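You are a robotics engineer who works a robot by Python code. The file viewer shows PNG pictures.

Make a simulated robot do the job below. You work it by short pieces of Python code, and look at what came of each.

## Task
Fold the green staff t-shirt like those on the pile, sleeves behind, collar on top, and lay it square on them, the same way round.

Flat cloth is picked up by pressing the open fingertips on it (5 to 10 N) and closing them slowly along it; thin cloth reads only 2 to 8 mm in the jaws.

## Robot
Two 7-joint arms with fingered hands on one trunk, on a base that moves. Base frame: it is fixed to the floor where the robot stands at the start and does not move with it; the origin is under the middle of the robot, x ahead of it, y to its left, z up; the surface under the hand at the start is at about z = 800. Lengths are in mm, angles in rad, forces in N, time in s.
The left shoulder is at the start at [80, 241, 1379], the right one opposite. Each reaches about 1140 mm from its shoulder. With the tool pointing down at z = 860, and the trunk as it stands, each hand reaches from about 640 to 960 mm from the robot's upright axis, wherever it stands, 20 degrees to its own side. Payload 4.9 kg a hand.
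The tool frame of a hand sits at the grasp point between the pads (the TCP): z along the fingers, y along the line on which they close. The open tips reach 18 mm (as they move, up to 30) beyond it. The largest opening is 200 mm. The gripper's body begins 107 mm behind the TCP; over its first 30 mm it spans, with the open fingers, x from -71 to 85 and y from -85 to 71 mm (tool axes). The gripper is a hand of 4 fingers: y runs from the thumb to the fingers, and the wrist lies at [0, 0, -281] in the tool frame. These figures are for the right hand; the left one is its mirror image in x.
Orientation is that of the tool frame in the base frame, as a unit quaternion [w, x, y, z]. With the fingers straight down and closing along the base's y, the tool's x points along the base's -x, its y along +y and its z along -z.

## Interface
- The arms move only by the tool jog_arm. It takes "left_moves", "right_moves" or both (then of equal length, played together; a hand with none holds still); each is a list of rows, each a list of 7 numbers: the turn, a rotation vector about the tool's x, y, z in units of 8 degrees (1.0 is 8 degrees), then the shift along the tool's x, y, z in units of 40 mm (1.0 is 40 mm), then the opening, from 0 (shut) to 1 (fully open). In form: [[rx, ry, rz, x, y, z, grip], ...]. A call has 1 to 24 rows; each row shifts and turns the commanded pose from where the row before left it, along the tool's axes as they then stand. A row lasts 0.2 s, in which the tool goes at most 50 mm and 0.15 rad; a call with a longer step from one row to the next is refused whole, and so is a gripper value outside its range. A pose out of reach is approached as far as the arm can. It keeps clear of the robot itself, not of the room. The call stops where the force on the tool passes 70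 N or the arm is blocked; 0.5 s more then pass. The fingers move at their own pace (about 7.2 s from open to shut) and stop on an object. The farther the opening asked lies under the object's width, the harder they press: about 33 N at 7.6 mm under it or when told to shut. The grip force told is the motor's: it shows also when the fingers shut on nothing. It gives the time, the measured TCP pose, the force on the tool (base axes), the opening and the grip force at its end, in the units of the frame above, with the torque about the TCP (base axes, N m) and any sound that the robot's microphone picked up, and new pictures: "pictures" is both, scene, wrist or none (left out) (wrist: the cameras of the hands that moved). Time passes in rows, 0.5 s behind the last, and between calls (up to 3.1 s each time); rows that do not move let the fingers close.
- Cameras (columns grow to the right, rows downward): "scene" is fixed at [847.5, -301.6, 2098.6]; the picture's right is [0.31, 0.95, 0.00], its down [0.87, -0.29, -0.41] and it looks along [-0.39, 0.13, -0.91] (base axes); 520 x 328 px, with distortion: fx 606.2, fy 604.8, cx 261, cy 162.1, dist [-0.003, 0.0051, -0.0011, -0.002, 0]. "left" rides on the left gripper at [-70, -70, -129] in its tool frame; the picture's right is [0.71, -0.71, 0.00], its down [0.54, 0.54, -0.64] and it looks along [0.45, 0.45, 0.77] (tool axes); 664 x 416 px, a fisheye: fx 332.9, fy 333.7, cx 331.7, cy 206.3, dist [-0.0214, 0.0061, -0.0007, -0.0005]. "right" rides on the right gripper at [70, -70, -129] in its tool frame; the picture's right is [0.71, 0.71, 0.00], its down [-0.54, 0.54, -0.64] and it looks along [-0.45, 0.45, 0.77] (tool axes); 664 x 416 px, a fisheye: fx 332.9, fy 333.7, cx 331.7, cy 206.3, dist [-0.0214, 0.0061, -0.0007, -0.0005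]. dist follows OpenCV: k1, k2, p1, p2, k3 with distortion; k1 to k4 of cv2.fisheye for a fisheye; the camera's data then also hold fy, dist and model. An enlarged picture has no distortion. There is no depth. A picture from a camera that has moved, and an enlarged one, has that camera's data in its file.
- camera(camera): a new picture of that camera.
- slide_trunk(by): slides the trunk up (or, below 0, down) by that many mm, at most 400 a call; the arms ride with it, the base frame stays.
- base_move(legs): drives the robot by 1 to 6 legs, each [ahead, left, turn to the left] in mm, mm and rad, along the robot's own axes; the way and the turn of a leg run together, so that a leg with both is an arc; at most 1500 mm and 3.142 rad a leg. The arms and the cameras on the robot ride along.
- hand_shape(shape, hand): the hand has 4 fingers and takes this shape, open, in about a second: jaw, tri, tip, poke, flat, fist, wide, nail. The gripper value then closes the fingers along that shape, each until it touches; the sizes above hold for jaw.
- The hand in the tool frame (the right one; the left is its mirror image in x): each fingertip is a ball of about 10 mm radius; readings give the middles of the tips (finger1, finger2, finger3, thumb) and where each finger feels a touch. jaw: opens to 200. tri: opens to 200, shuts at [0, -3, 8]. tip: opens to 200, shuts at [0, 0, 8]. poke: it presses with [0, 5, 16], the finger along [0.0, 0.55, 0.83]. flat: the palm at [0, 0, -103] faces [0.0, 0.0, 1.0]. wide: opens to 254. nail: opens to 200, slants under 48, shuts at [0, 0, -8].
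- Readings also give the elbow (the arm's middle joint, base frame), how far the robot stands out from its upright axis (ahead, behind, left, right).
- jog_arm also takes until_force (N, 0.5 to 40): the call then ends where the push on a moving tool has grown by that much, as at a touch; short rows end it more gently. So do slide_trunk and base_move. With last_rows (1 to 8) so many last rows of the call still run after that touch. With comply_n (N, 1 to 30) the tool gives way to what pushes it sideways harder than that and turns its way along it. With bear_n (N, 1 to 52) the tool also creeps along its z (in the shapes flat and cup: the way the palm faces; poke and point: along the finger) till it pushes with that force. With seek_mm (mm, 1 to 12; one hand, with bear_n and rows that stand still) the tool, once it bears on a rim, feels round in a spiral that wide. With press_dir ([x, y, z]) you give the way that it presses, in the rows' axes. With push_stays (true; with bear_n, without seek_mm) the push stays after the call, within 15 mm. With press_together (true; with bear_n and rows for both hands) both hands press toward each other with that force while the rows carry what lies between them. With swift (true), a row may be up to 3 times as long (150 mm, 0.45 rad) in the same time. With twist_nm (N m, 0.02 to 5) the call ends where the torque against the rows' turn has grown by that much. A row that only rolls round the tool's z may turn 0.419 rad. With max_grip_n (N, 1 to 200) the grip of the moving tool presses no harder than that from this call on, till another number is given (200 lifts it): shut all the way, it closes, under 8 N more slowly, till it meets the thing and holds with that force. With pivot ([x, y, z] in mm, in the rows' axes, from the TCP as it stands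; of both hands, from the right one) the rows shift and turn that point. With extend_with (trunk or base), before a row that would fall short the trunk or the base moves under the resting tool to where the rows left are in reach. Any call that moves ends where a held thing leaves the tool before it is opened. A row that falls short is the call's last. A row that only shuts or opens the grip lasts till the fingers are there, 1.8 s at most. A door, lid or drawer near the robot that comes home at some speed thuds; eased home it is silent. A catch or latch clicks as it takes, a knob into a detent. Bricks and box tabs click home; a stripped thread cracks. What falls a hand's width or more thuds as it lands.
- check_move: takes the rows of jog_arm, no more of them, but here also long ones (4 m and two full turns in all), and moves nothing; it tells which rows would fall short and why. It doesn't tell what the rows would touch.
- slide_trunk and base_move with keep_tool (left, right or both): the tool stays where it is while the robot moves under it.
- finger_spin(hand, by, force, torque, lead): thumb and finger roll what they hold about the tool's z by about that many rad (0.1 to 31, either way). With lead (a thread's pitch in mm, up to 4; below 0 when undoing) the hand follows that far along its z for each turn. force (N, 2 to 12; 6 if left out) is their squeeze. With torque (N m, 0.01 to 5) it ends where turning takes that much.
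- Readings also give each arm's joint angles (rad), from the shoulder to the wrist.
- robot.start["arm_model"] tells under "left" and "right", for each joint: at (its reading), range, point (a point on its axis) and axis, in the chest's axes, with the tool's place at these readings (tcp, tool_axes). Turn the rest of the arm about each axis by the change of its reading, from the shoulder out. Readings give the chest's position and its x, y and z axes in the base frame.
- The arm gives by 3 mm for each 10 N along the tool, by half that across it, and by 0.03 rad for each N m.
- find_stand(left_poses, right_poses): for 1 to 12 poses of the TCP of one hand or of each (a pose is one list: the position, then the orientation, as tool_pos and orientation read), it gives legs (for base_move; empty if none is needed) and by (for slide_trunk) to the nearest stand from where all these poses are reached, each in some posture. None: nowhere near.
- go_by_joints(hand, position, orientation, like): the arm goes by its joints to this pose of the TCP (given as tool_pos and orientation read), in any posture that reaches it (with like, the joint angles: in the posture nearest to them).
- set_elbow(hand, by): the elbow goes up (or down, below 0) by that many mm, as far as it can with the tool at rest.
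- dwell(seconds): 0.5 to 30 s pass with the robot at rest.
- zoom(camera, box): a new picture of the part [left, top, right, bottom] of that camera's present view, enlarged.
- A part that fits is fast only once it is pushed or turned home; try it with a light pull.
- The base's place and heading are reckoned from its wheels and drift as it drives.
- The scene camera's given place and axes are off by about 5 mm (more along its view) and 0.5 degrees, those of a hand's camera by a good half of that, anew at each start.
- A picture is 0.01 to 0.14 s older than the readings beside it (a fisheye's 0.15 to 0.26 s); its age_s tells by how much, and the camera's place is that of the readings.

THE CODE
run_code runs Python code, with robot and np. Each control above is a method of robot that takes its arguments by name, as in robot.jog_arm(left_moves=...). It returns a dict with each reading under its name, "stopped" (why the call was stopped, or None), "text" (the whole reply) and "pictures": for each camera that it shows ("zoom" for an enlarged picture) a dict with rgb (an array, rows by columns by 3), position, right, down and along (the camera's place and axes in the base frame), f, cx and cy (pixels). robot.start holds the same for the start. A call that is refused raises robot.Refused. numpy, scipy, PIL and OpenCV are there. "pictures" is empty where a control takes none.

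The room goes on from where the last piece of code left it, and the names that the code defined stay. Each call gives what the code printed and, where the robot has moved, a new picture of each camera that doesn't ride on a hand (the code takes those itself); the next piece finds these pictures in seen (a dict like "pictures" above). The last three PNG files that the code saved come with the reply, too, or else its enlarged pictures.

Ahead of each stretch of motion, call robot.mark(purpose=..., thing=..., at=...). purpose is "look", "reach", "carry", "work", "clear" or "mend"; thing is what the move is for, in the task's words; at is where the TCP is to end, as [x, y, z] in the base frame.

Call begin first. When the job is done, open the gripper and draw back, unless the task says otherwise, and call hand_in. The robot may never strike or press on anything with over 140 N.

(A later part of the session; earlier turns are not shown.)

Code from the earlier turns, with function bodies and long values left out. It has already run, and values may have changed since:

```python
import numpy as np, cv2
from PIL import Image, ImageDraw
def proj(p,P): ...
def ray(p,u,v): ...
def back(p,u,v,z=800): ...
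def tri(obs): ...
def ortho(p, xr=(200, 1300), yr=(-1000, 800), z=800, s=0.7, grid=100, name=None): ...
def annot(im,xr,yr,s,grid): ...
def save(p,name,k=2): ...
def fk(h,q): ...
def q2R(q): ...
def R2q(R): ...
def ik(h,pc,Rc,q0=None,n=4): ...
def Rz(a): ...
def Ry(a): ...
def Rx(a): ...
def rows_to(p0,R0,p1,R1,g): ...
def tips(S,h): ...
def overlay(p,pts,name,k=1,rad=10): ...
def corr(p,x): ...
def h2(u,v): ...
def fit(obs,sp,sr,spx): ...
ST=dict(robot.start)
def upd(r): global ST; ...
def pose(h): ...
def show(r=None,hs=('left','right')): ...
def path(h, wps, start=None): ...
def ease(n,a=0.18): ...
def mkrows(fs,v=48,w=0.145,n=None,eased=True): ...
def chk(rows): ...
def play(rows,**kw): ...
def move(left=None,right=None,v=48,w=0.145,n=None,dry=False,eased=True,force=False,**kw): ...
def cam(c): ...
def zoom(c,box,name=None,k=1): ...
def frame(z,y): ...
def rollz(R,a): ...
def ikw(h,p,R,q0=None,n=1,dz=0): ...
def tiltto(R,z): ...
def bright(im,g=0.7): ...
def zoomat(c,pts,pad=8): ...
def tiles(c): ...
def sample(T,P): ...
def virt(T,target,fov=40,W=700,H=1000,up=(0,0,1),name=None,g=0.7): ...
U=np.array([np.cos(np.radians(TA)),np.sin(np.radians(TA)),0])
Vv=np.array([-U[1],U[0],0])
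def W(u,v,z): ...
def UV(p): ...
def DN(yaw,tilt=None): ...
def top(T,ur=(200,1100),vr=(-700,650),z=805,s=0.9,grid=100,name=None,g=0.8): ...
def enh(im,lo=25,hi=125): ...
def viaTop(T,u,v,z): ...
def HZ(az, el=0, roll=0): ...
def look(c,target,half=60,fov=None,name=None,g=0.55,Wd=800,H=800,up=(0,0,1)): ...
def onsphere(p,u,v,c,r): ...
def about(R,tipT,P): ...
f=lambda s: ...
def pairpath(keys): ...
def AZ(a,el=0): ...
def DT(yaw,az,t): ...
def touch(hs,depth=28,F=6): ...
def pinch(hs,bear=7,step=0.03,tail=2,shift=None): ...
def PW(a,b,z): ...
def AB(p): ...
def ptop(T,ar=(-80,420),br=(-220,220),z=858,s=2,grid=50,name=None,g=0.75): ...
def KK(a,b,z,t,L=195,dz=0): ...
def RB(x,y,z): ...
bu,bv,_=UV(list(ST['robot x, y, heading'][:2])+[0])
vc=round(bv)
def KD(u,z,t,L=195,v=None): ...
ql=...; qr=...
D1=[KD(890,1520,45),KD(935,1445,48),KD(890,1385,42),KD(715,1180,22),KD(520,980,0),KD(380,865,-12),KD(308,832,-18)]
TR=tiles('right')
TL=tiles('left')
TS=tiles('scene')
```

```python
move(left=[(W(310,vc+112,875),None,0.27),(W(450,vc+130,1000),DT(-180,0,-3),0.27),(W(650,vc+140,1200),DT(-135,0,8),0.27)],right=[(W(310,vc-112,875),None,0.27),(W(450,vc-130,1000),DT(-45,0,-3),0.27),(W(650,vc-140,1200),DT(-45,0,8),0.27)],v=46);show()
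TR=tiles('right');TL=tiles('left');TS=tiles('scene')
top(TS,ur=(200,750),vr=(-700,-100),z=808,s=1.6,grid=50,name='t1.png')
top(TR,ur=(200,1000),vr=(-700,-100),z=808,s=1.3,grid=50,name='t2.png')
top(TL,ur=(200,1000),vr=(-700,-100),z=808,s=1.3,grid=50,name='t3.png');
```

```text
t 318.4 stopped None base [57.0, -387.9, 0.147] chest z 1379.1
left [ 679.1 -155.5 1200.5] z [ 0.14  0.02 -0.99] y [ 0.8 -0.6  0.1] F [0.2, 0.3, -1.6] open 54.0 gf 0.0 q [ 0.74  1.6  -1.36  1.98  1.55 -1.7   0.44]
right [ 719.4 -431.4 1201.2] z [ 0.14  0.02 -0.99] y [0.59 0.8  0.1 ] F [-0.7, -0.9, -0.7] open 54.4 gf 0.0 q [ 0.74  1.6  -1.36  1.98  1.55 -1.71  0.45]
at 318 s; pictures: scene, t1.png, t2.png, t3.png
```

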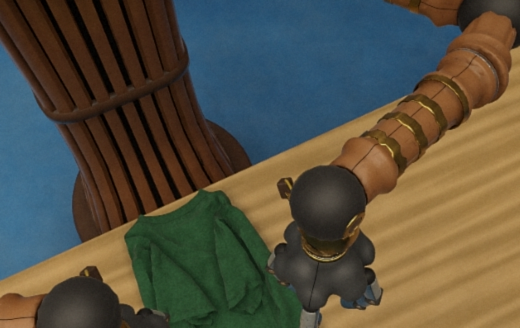

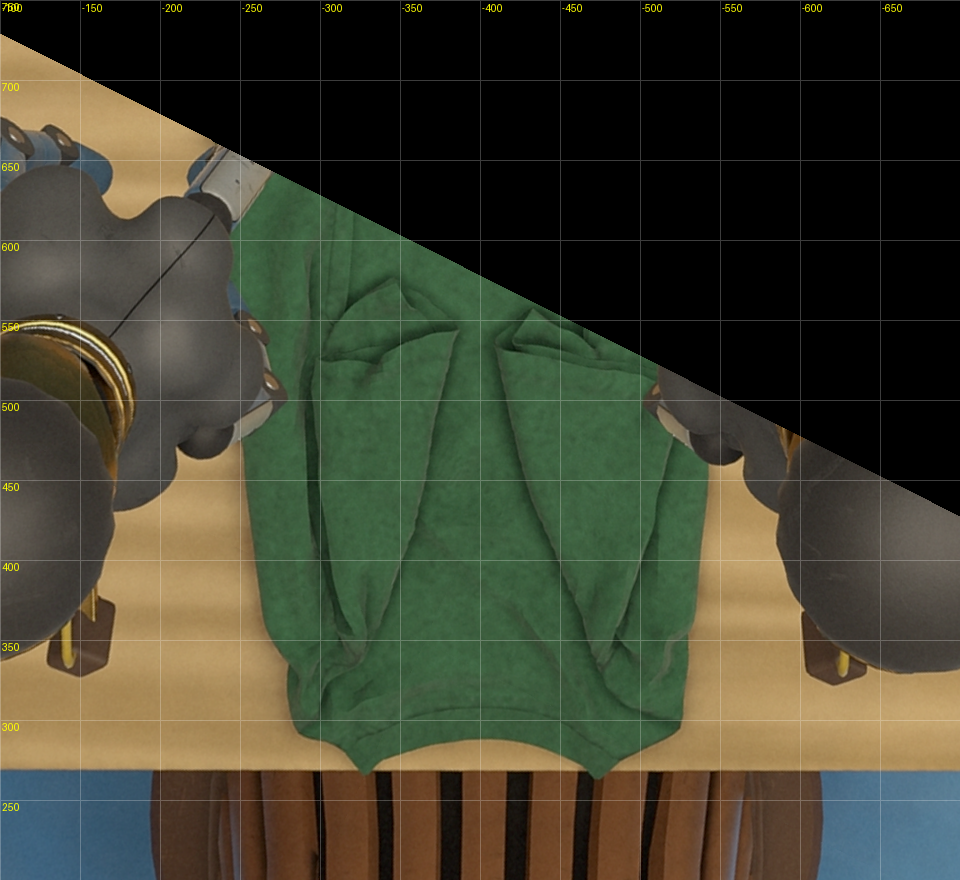

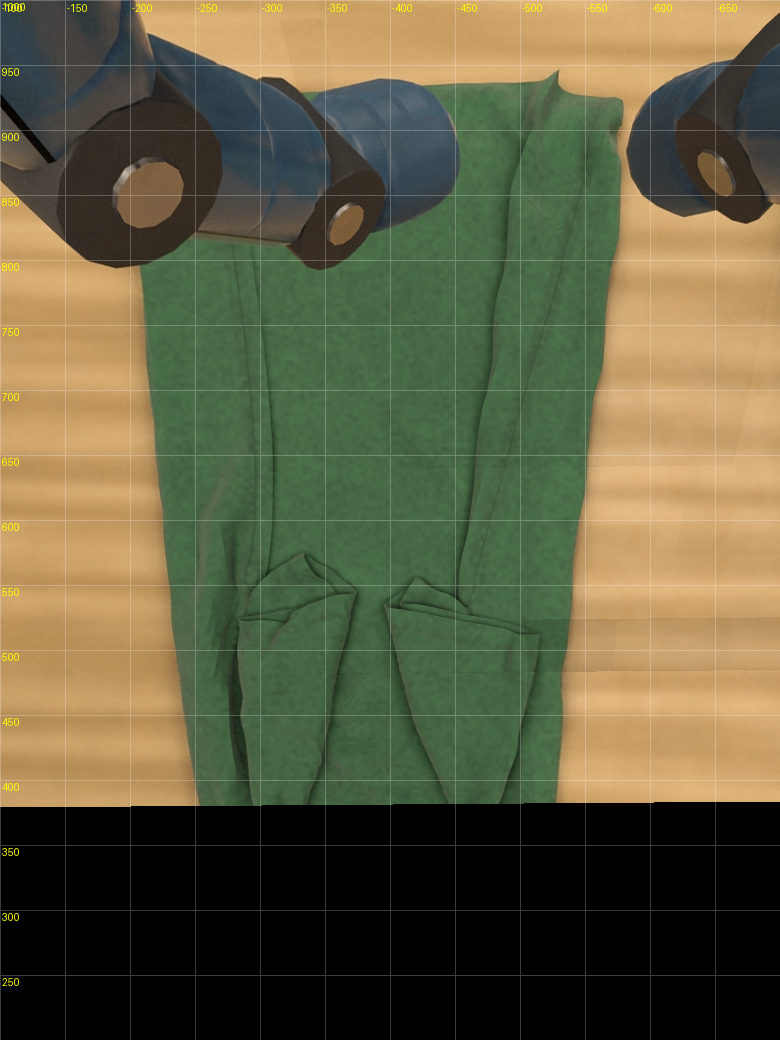

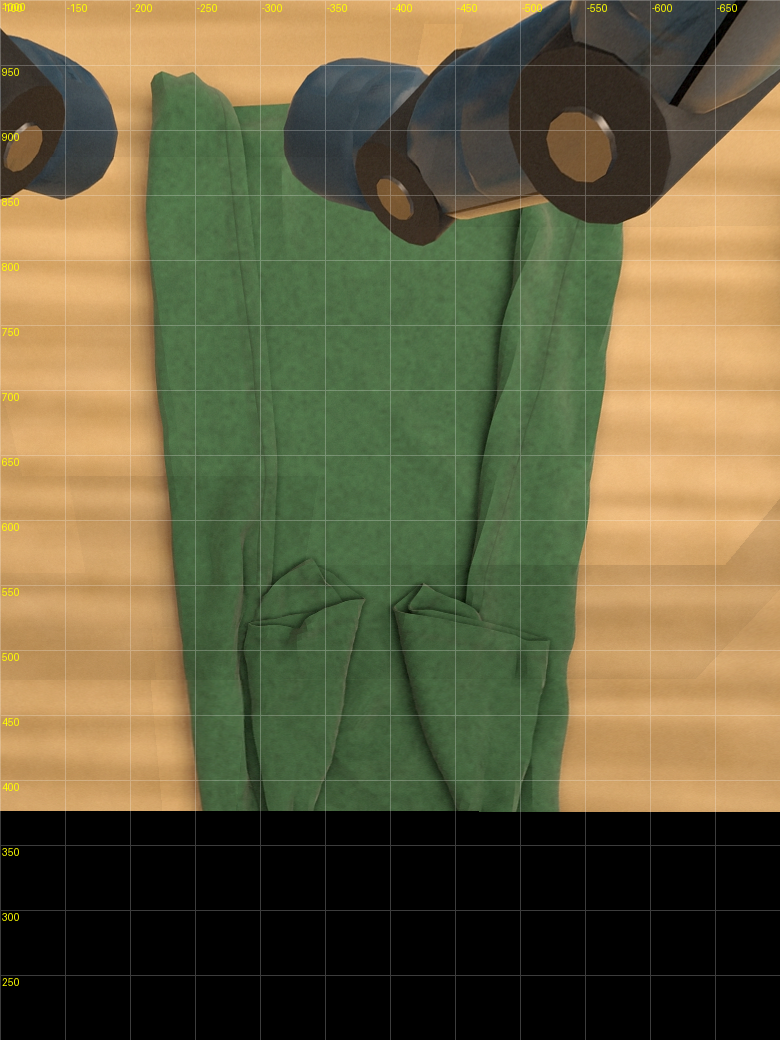

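```python
from scipy.ndimage import gaussian_filter, uniform_filter
def hmap(Ta,Tb,ur,vr,zs,s=1.5,win=6,Pf=None):
    Wd=int((vr[1]-vr[0])*s);H=int((ur[1]-ur[0])*s)
    vv=vr[1]-(np.arange(Wd)+.5)/s;uu=ur[1]-(np.arange(H)+.5)/s
    UU,VV=np.meshgrid(uu,vv,indexing='ij');C=[]
    for z in zs:
        P=(UU[...,None]*U+VV[...,None]*Vv+np.array([0,0,z])) if Pf is None else Pf(UU,VV,z)
        I=[]
        for T in (Ta,Tb):
            g=np.log(sample(T,P).astype(np.float32).mean(-1)+8);g=gaussian_filter(g,1.2*s/1.5);g=g-gaussian_filter(g,5*s);I.append(np.tanh(g/0.03))
        w=win*s;C.append(gaussian_filter(I[0]*I[1],w)/np.sqrt(gaussian_filter(I[0]**2,w)*gaussian_filter(I[1]**2,w)+1e-9))
    C=np.array(C);return np.array(zs)[C.argmax(0)],C.max(0)
def hshow(Z,Cf,ur,vr,s,lo,hi,name,th=0.3):
    im=cv2.applyColorMap((np.clip((Z-lo)/(hi-lo),0,1)*255).astype(np.uint8),cv2.COLORMAP_TURBO)[...,::-1].copy();im[Cf<th]=60
    Image.fromarray(annot(im,ur,vr,s,50)).save(name)
def near(T,P): 
    out=[]
    for p in T:
        uv=proj(p,np.array(P));H,Wd=p['rgb'].shape[:2]
        if ((uv[:,0]>0)&(uv[:,0]<Wd)&(uv[:,1]>0)&(uv[:,1]<H)).any(): out.append(p)
    return out
pts=[W(u,v,810) for u in range(400,960,60) for v in range(-600,-180,60)]
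Ta,Tb=near(TL,pts),near(TR,pts);print(len(Ta),len(Tb))
import time;t0=time.time()
Z,Cf=hmap(Ta,Tb,(400,860),(-600,-190),np.arange(790,845,2.),s=1.3);print(time.time()-t0)
hshow(Z,Cf,(400,860),(-600,-190),1.3,790,844,'h.png')
np.set_printoptions(linewidth=250)
for u in (500,540,580,620,680,740,800):
    print(u,[int(Z[int((860-u)*1.3),int((-190-v)*1.3)]) if Cf[int((860-u)*1.3),int((-190-v)*1.3)]>0.3 else 0 for v in range(-200,-600,-15)])
print(list(range(-200,-600,-15)))
```

```text
11 13
13.788740634918213
500 [0, 806, 818, 818, 844, 790, 820, 836, 840, 0, 0, 822, 836, 824, 822, 812, 0, 806, 0, 826, 826, 840, 814, 814, 800, 790, 790]
540 [800, 814, 814, 814, 790, 844, 804, 828, 826, 840, 844, 844, 820, 822, 822, 0, 802, 818, 828, 792, 0, 798, 812, 812, 836, 814, 796]
580 [798, 812, 816, 790, 830, 844, 800, 814, 814, 844, 810, 0, 0, 834, 0, 0, 812, 822, 794, 818, 0, 0, 818, 816, 810, 812, 806]
620 [794, 816, 818, 0, 828, 0, 0, 790, 814, 0, 0, 0, 790, 0, 0, 0, 0, 818, 790, 0, 0, 0, 822, 814, 812, 0, 790]
680 [812, 816, 816, 0, 0, 0, 816, 814, 814, 0, 0, 0, 0, 0, 0, 0, 0, 822, 824, 824, 824, 824, 0, 818, 818, 818, 832]
740 [812, 818, 0, 0, 0, 0, 816, 814, 0, 0, 0, 0, 0, 838, 0, 0, 0, 0, 818, 818, 816, 820, 818, 818, 814, 812, 802]
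800 [0, 844, 0, 806, 0, 0, 790, 0, 820, 0, 790, 0, 844, 830, 0, 0, 0, 0, 818, 820, 844, 802, 814, 814, 818, 816, 808]
[-200, -215, -230, -245, -260, -275, -290, -305, -320, -335, -350, -365, -380, -395, -410, -425, -440, -455, -470, -485, -500, -515, -530, -545, -560, -575, -590]
at 318 s; pictures: h.png
```

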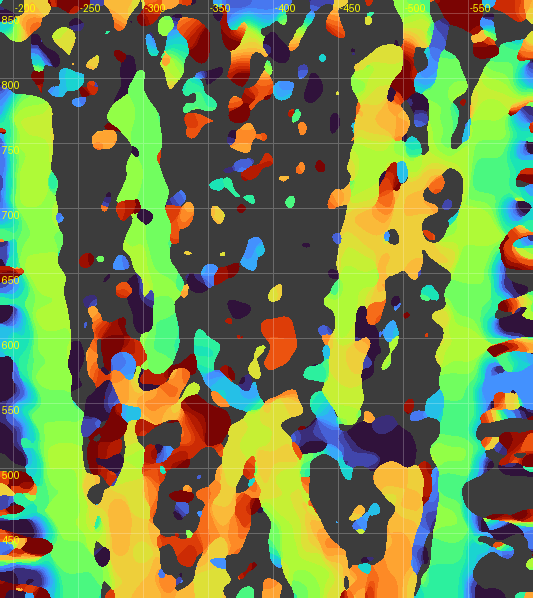

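```python
robot.mark(purpose='mend',thing='green staff t-shirt (left flap)',at=[float(x) for x in W(893,-251,824).round()])
RLf=DT(-135,0,5);RRn=DT(-45,0,0)
lw=[(W(850,-250,1000),RLf,0.21),(W(890,-251,880),RLf,0.21),(W(893,-251,842),RLf,0.21)]
rw=[(W(610,-380,1020),RRn,0.21),(W(605,-283,885),RRn,0.21),(W(605,-279,842),RRn,0.21)]
move(left=lw,right=rw,v=42)
touch(['left','right'],F=5);show();a1=cam('right');b1=cam('left')
Image.fromarray(bright(np.hstack([b1['rgb'],a1['rgb']]))).save('r.png')
```

```text
STOPPED stopped in row 7 (left hand): the force on the tool changed by as much as was asked; the commanded pose now lies on the row's line, as far along as the tool got
t 324.1 stopped stopped in row 7 (left hand): the force on the tool changed by as much as was asked; the commanded pose now lies on the row's line, as far along as the tool got base [57.0, -387.8, 0.147] chest z 1378.6
left [ 920.2 -117.6  824.7] z [ 0.09  0.02 -1.  ] y [ 0.8  -0.6   0.06] F [-0.7, -0.6, 2.7] open 41.8 gf 0.0 q [ 0.24  1.23 -1.59  0.72  1.3  -1.22 -0.26]
right [ 639.4 -189.1  823.9] z [ 0. -0. -1.] y [0.6 0.8 0. ] F [-0.9, -2.8, 1.3] open 42.2 gf 0.0 q [ 0.19  1.18 -1.75  1.52  1.18 -1.38  0.62]
at 324 s; pictures: scene, r.png
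```

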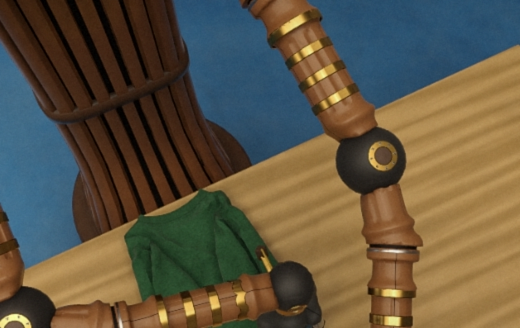

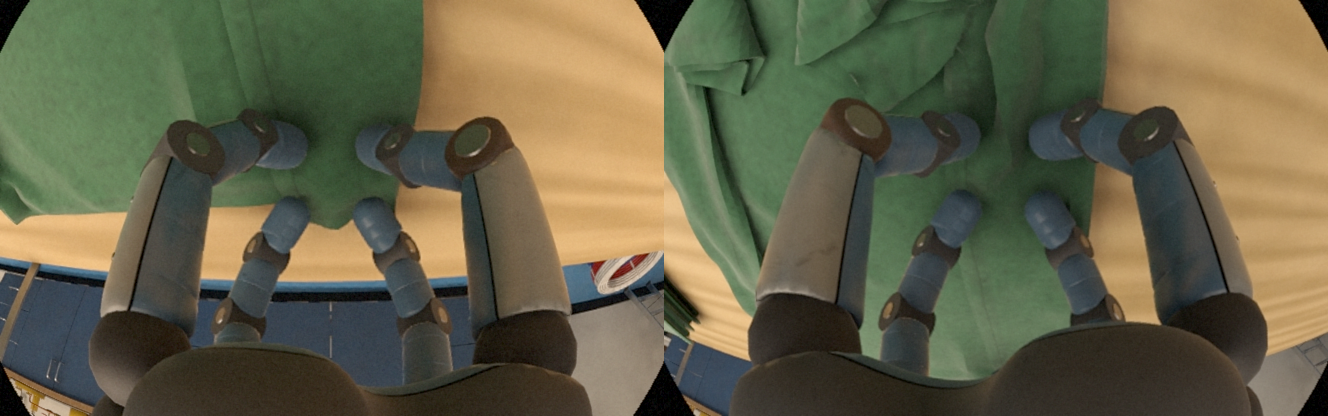

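```python
show()
```

```text
t 324.1 stopped stopped in row 7 (left hand): the force on the tool changed by as much as was asked; the commanded pose now lies on the row's line, as far along as the tool got base [57.0, -387.8, 0.147] chest z 1378.6
left [ 920.2 -117.6  824.7] z [ 0.09  0.02 -1.  ] y [ 0.8  -0.6   0.06] F [-0.7, -0.6, 2.7] open 41.8 gf 0.0 q [ 0.24  1.23 -1.59  0.72  1.3  -1.22 -0.26]
right [ 639.4 -189.1  823.9] z [ 0. -0. -1.] y [0.6 0.8 0. ] F [-0.9, -2.8, 1.3] open 42.2 gf 0.0 q [ 0.19  1.18 -1.75  1.52  1.18 -1.38  0.62]
at 324 s; pictures: none, as the robot has not moved
```

```python
TL=tiles('left');TR=tiles('right');TS=tiles('scene')
im1=top(TL,ur=(500,1000),vr=(-650,-130),z=806,s=1.5,grid=50,name='a1.png')
im2=top(TR,ur=(250,1000),vr=(-650,-130),z=806,s=1.2,grid=50,name='a2.png')
Image.fromarray(np.vstack([bright(cam('left')['rgb'],0.7),bright(cam('right')['rgb'],0.7)])).save('a3.png')
```

```text
at 324 s; pictures: a1.png, a2.png, a3.png
```

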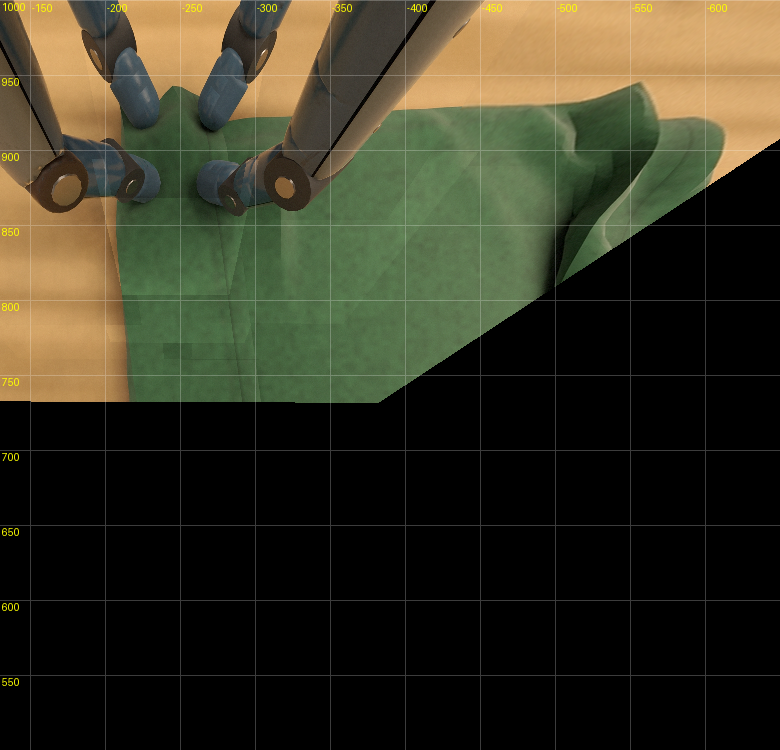

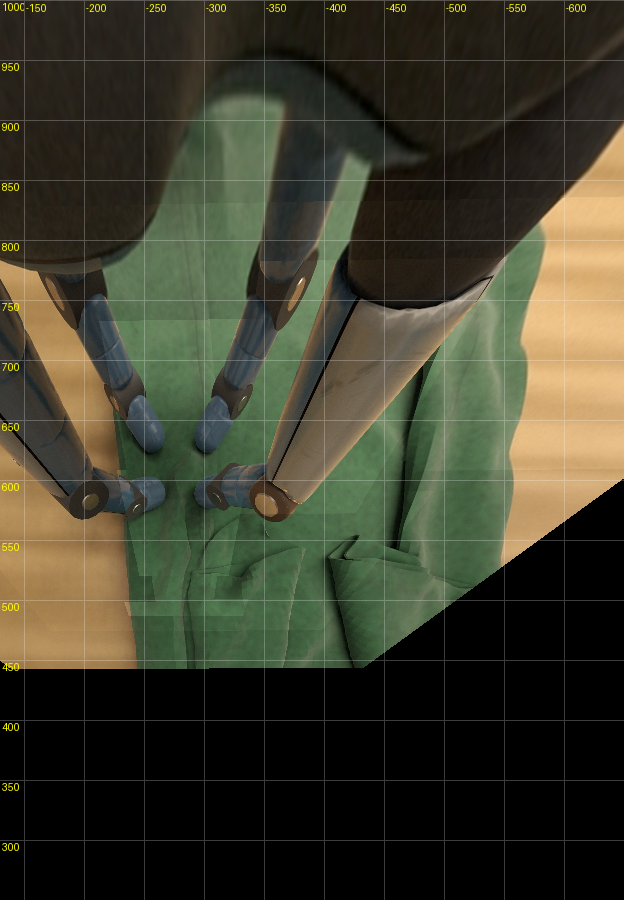

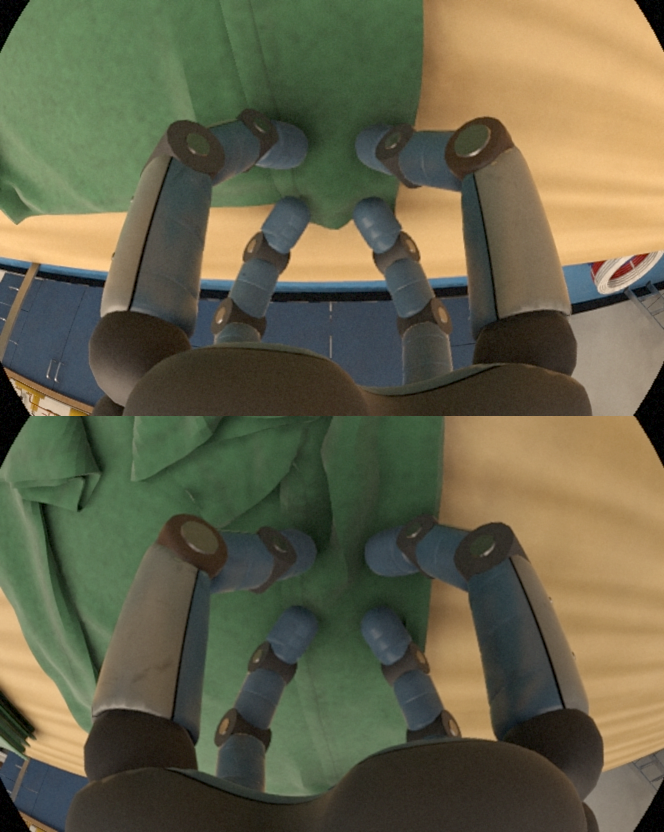

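```python
robot.mark(purpose='work',thing='left side flap of the green t-shirt',at=[float(x) for x in W(893,-275,850)])
r=pinch(['left','right'],bear=4);show()
pl,Rl=pose('left');pr,Rr=pose('right')
r=move(left=[(W(893,-268,852),Rl,0)],right=[(W(605,-289,846),Rr,0)],v=12);show()
Image.fromarray(np.vstack([bright(cam('left')['rgb'],0.7),bright(cam('right')['rgb'],0.7)])).save('a3.png')
look('left',W(880,-260,820),half=90,name='a1.png')
look('right',W(605,-280,820),half=90,name='a2.png');
```

```text
t 328.4 stopped None base [57.0, -387.8, 0.147] chest z 1378.7
left [ 920.5 -116.9  819.5] z [ 0.09  0.02 -1.  ] y [ 0.8  -0.6   0.06] F [-2.3, 0.5, 3.3] open 25.9 gf 33.4 q [ 0.22  1.22 -1.58  0.7   1.3  -1.22 -0.28]
right [ 639.9 -188.1  817.8] z [ 0. -0. -1.] y [ 0.6  0.8 -0. ] F [-1.3, -2.6, 4.5] open 24.4 gf 32.9 q [ 0.19  1.17 -1.75  1.5   1.17 -1.38  0.61]
t 329.7 stopped None base [57.0, -387.9, 0.147] chest z 1378.6
left [ 922.7 -136.6  850.6] z [ 0.09  0.02 -1.  ] y [ 0.8  -0.6   0.06] F [-0.9, 0.1, -1.0] open 25.5 gf 32.4 q [ 0.23  1.25 -1.57  0.77  1.29 -1.26 -0.22]
right [ 640.7 -199.2  844.6] z [ 0.01 -0.   -1.  ] y [0.6 0.8 0. ] F [-0.4, -2.6, -1.1] open 24.1 gf 32.8 q [ 0.22  1.19 -1.74  1.57  1.18 -1.42  0.63]
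at 331 s; pictures: scene, a3.png, a1.png, a2.png
```

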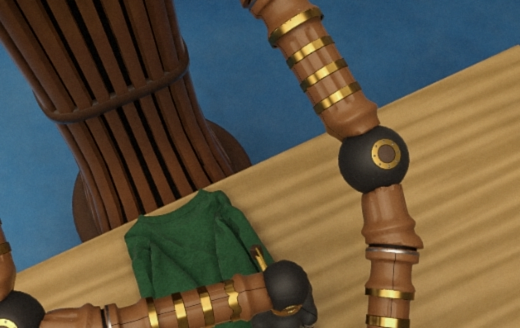

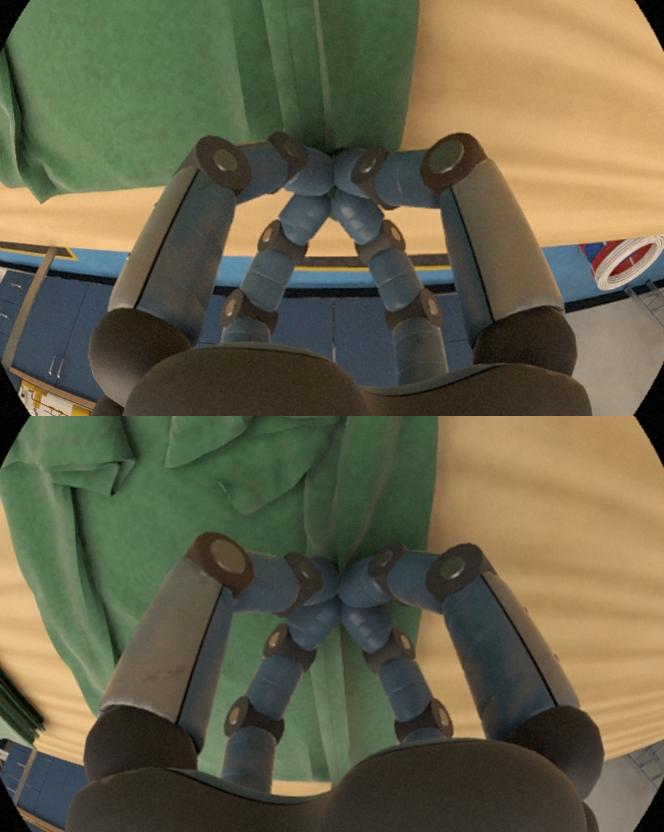

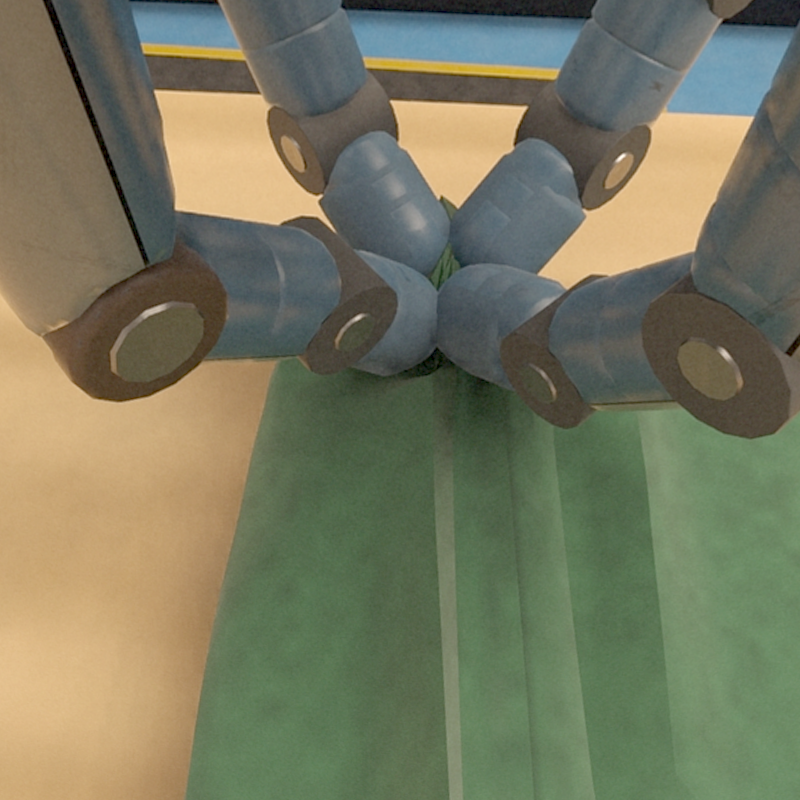

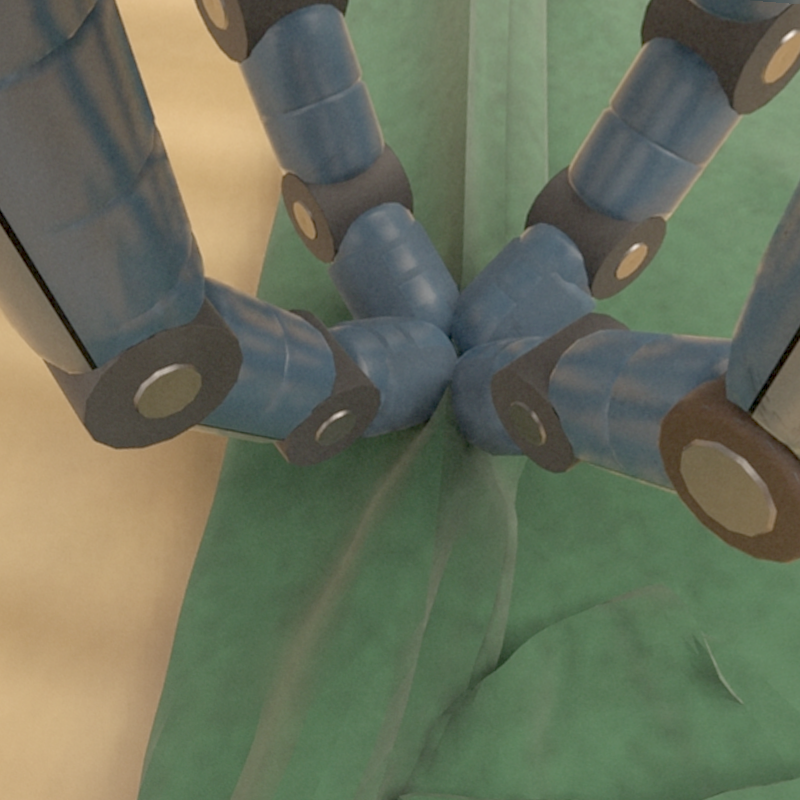

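```python
TL=tiles('left');TR=tiles('right')
im1=top(TL,ur=(650,1000),vr=(-650,-130),z=803,s=1.7,grid=50,name='a1.png')
im2=top(TR,ur=(350,950),vr=(-650,-130),z=803,s=1.4,grid=50,name='a2.png')
look('left',W(880,-320,805),half=100,name='a3.png');
```

```text
at 331 s; pictures: a1.png, a2.png, a3.png
```

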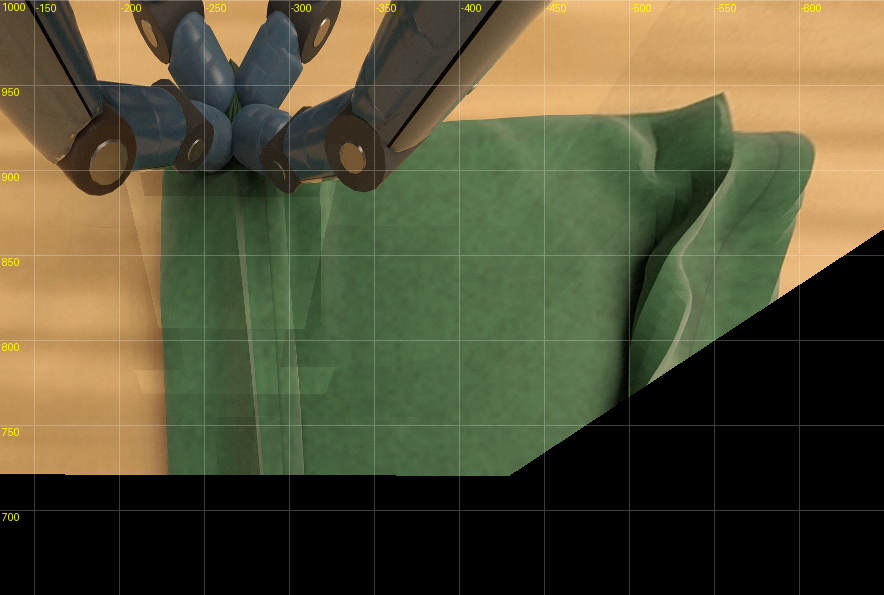

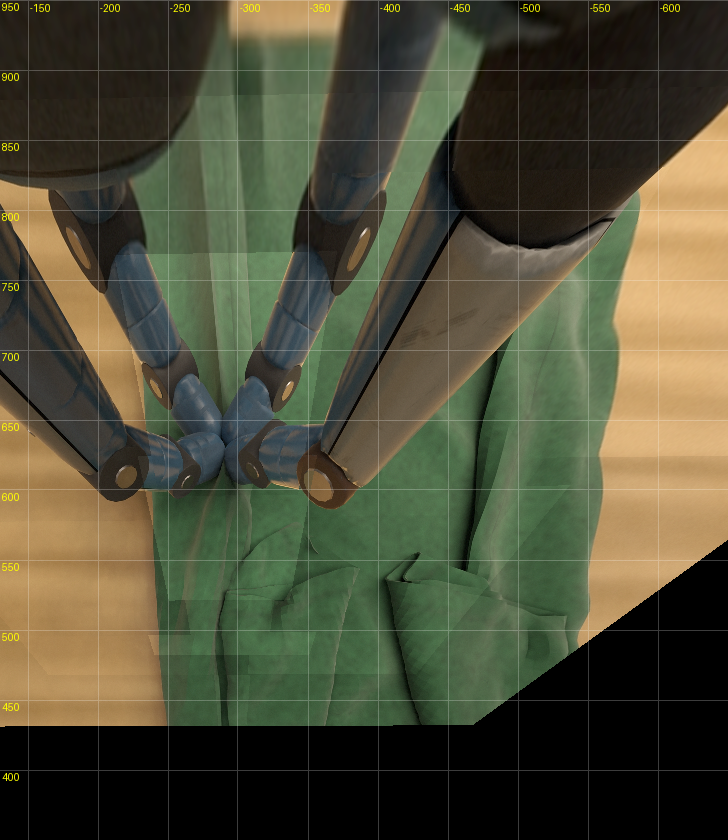

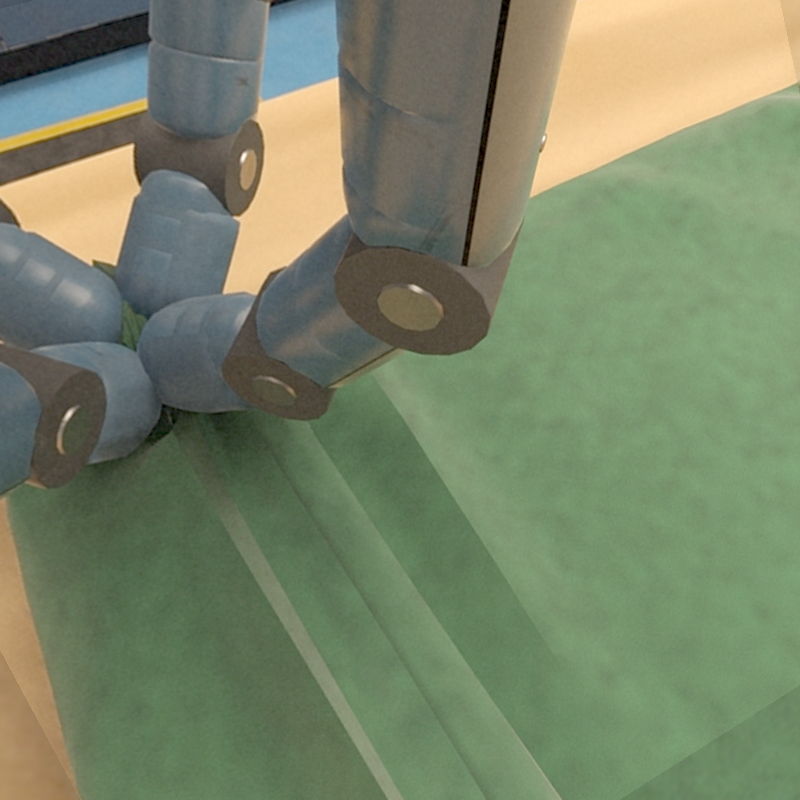

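```python
robot.mark(purpose='work',thing='left side flap of the green t-shirt',at=[float(x) for x in W(884,-338,831)])
r=move(left=[(W(885,-328,843),Rl,0)],right=[(W(601,-323,841),Rr,0)],v=14);show()
TL=tiles('left');TR=tiles('right')
im1=top(TL,ur=(650,1000),vr=(-650,-130),z=803,s=1.7,grid=50,name='a1.png')
im2=top(TR,ur=(350,950),vr=(-650,-130),z=803,s=1.4,grid=50,name='a2.png')
Image.fromarray(np.vstack([bright(cam('left')['rgb'],0.7),bright(cam('right')['rgb'],0.7)])).save('a3.png')
```

```text
t 333.4 stopped None base [57.0, -387.8, 0.147] chest z 1379.1
left [ 922.3 -198.4  843.4] z [ 0.09  0.02 -1.  ] y [ 0.8  -0.6   0.06] F [-1.7, 1.1, -1.3] open 25.5 gf 32.8 q [ 0.14  1.23 -1.54  0.74  1.26 -1.26 -0.16]
right [ 641.4 -232.8  841.2] z [ 0.01 -0.   -1.  ] y [0.6 0.8 0. ] F [-1.0, -1.4, -0.5] open 24.1 gf 33.0 q [ 0.3   1.19 -1.77  1.63  1.17 -1.41  0.62]
at 337 s; pictures: scene, a1.png, a2.png, a3.png
```

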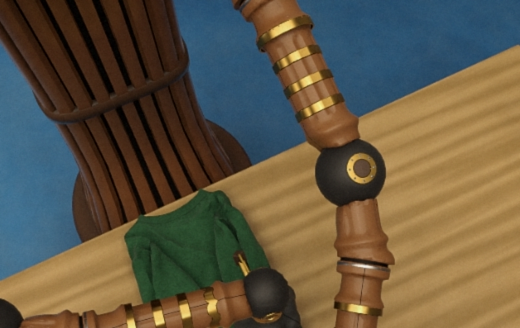

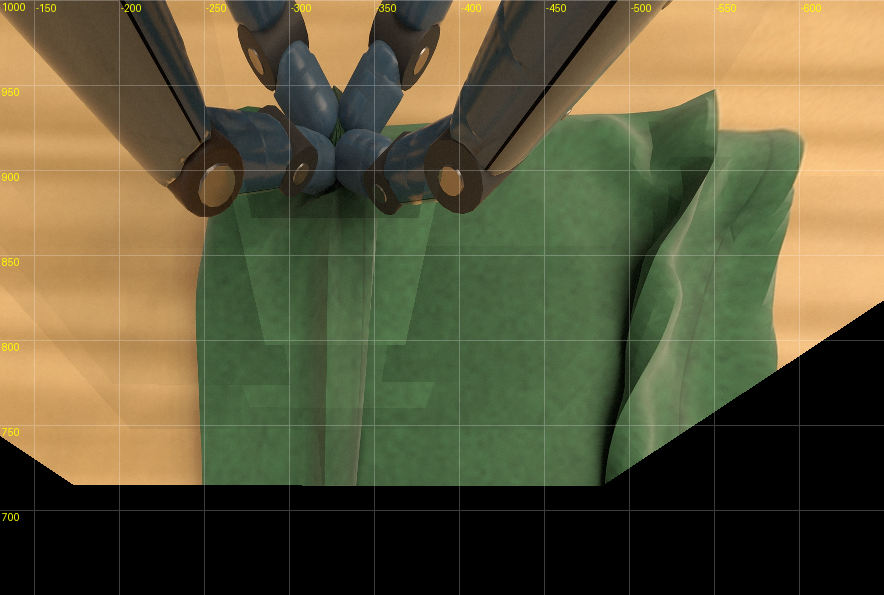

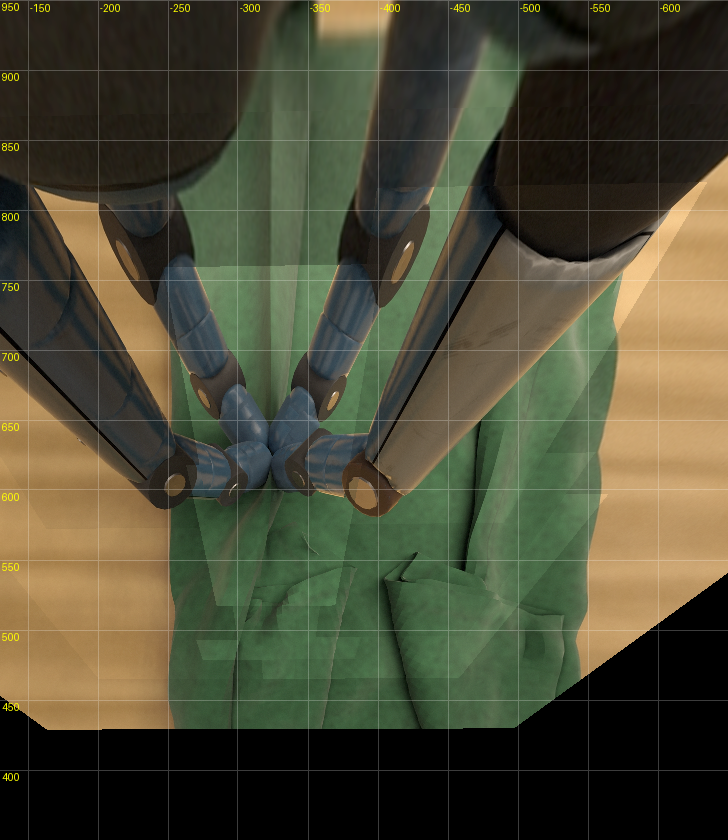

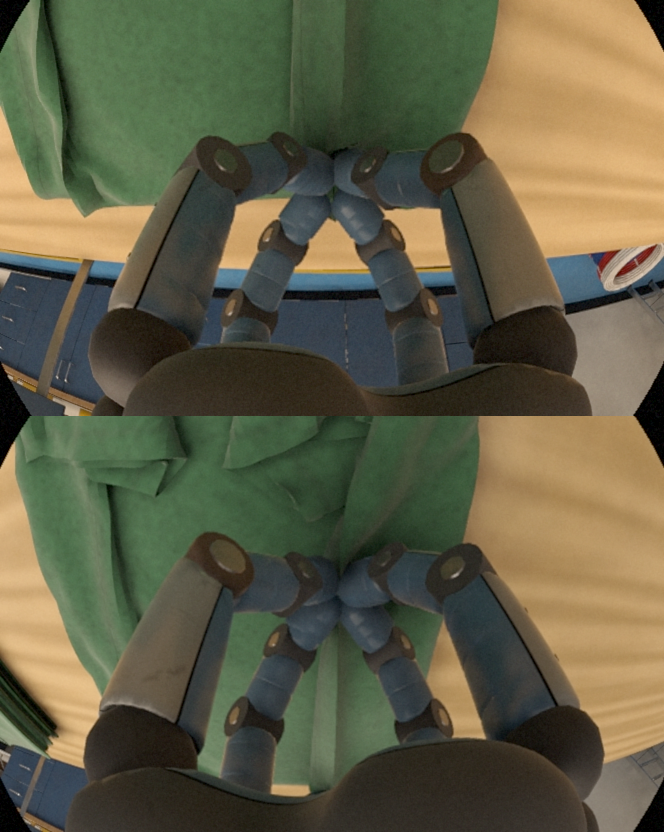

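```python
r=move(left=[(W(883,-349,832),Rl,0)],right=[(W(600,-336,831),Rr,0)],v=12)
robot.mark(purpose='clear',thing='left side flap of the green t-shirt',at=[float(x) for x in W(800,-400,1030)])
rows={h:[[0,0,0,0,0,0,0.25]] for h in('left','right')}
r=play(rows);show()
Image.fromarray(np.vstack([bright(cam('left')['rgb'],0.7),bright(cam('right')['rgb'],0.7)])).save('a3.png')
```

```text
t 340.9 stopped None base [57.0, -387.8, 0.147] chest z 1379.1
left [ 924.3 -217.6  832.4] z [ 0.09  0.02 -1.  ] y [ 0.8  -0.6   0.06] F [-0.8, 0.8, -1.0] open 50.3 gf 0.0 q [ 0.08  1.22 -1.53  0.67  1.26 -1.25 -0.17]
right [ 642.1 -246.7  831.4] z [-0.  0. -1.] y [ 0.6  0.8 -0. ] F [1.0, -1.9, -1.5] open 51.1 gf 0.1 q [ 0.33  1.18 -1.78  1.64  1.16 -1.4   0.6 ]
at 341 s; pictures: scene, a3.png
```

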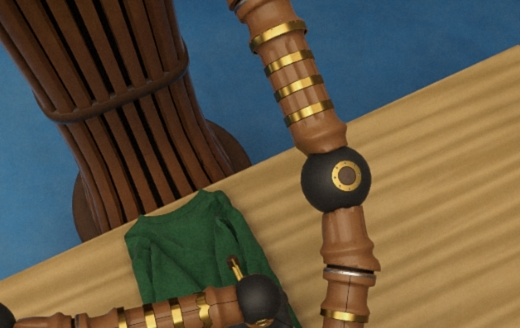

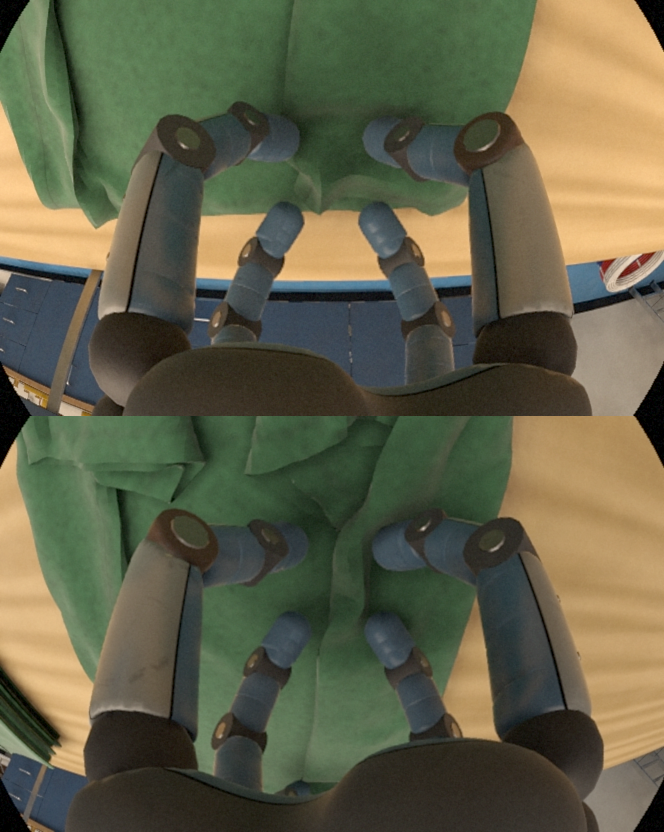

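```python
robot.mark(purpose='reach',thing='right side flap of the green t-shirt',at=[float(x) for x in W(890,-540,825)])
r=move(left=[(W(880,-345,870),Rl,0.25),(W(830,-300,960),DT(-135,0,3),0.23),(W(660,-300,1030),DT(-135,0,0),0.21)],
       right=[(W(600,-350,870),Rr,0.25),(W(615,-520,950),DT(-45,0,0),0.23),(W(770,-560,1010),DT(-45,0,3),0.21)]);show()
TL=tiles('left');TR=tiles('right')
im1=top(TL,ur=(300,1000),vr=(-650,-130),z=806,s=1.4,grid=50,name='a1.png')
im2=top(TR,ur=(400,1000),vr=(-680,-160),z=806,s=1.6,grid=50,name='a2.png')
Image.fromarray(np.vstack([bright(cam('left')['rgb'],0.7),bright(cam('right')['rgb'],0.7)])).save('a3.png')
```

```text
t 344.4 stopped None base [57.0, -387.8, 0.147] chest z 1378.7
left [ 696.6 -202.3 1029.6] z [ 0. -0. -1.] y [ 0.8  -0.59  0.  ] F [-0.3, 1.2, 0.0] open 41.8 gf 0.1 q [ 0.61  1.38 -1.55  1.81  1.39 -1.63  0.41]
right [ 843.3 -441.8 1011. ] z [ 0.05  0.   -1.  ] y [0.59 0.8  0.03] F [-1.2, -3.8, -2.0] open 42.2 gf 0.1 q [ 0.63  1.44 -1.61  1.54  1.4  -1.49  0.13]
at 344 s; pictures: scene, a1.png, a2.png, a3.png
```

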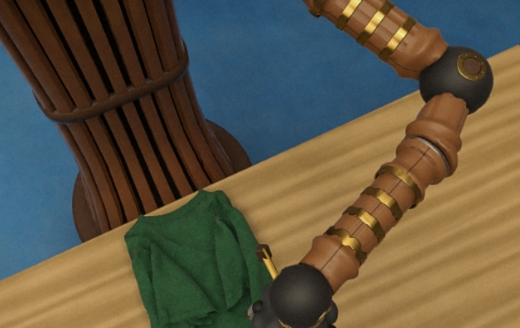

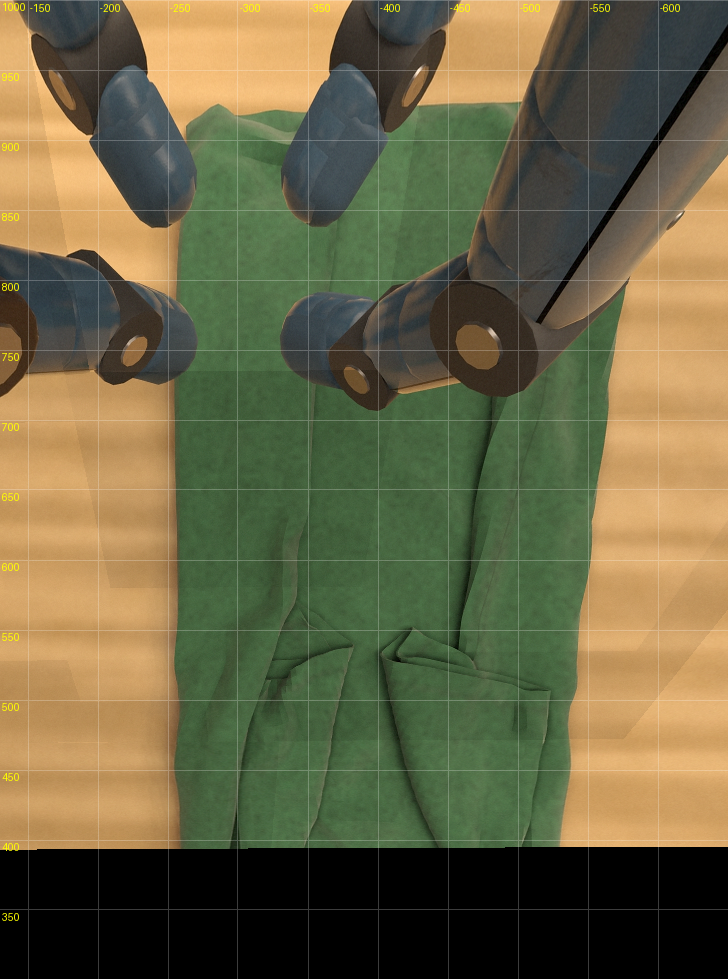

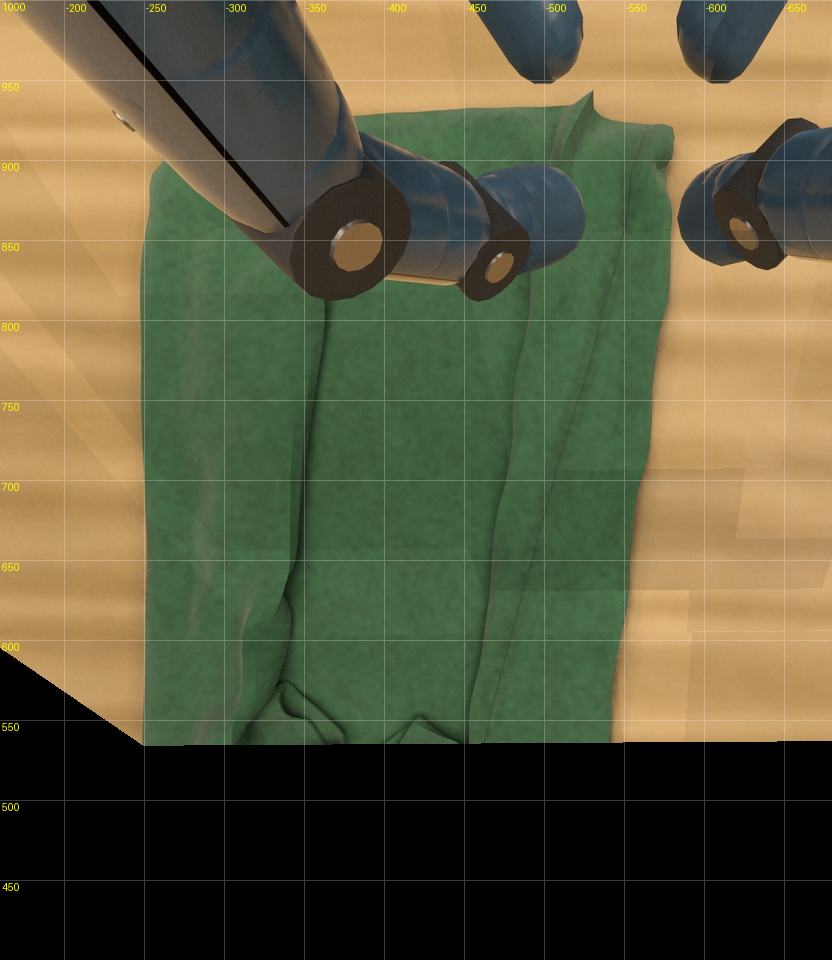

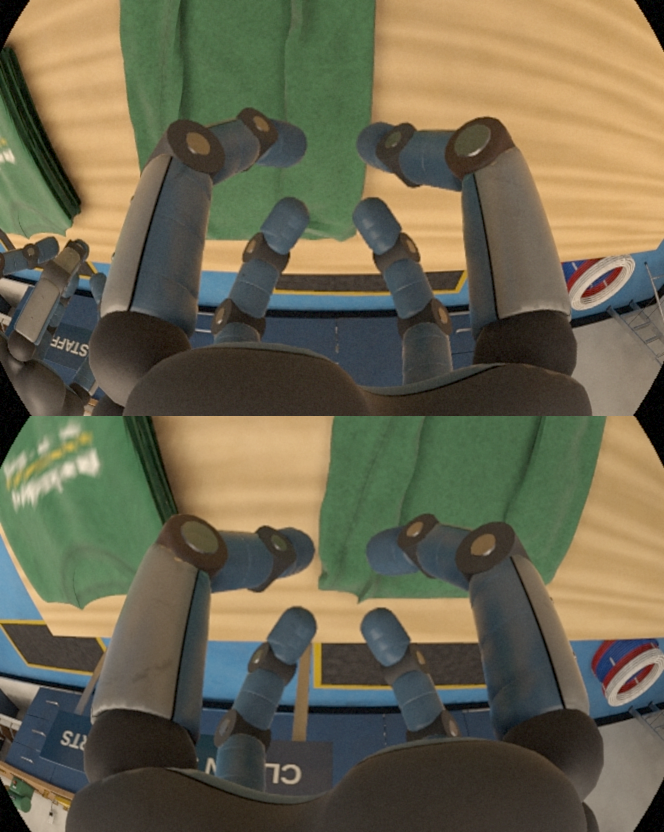

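```python
robot.mark(purpose='reach',thing='right side flap of the green t-shirt',at=[float(x) for x in W(890,-534,825)])
r=move(left=[(W(612,-440,930),DT(-135,0,0),0.21),(W(610,-494,848),DT(-135,0,0),0.21)],
       right=[(W(865,-542,920),DT(-45,0,5),0.21),(W(890,-534,848),DT(-45,0,5),0.21)])
r=touch(['left','right'],depth=30,F=6);show()
Image.fromarray(np.vstack([bright(cam('left')['rgb'],0.7),bright(cam('right')['rgb'],0.7)])).save('a3.png')
TL=tiles('left');TR=tiles('right')
im1=top(TL,ur=(400,800),vr=(-650,-250),z=806,s=2,grid=50,name='a1.png')
im2=top(TR,ur=(700,1000),vr=(-680,-280),z=806,s=2,grid=50,name='a2.png')
```

```text
STOPPED stopped in row 8 (right hand): the force on the tool changed by as much as was asked; the commanded pose now lies on the row's line, as far along as the tool got
t 349.1 stopped stopped in row 8 (right hand): the force on the tool changed by as much as was asked; the commanded pose now lies on the row's line, as far along as the tool got base [57.0, -387.8, 0.147] chest z 1378.8
left [ 674.6 -400.1  823.1] z [-0.  0. -1.] y [ 0.8 -0.6 -0. ] F [-0.6, 0.5, 3.5] open 42.2 gf 0.0 q [ 0.21  1.14 -1.72  1.51  1.15 -1.42  0.57]
right [ 959.  -399.4  823.4] z [ 0.08  0.01 -1.  ] y [0.59 0.8  0.06] F [-1.2, -2.8, 0.0] open 42.2 gf 0.2 q [ 0.26  1.24 -1.62  0.74  1.32 -1.22 -0.24]
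at 349 s; pictures: scene, a3.png, a1.png, a2.png
```

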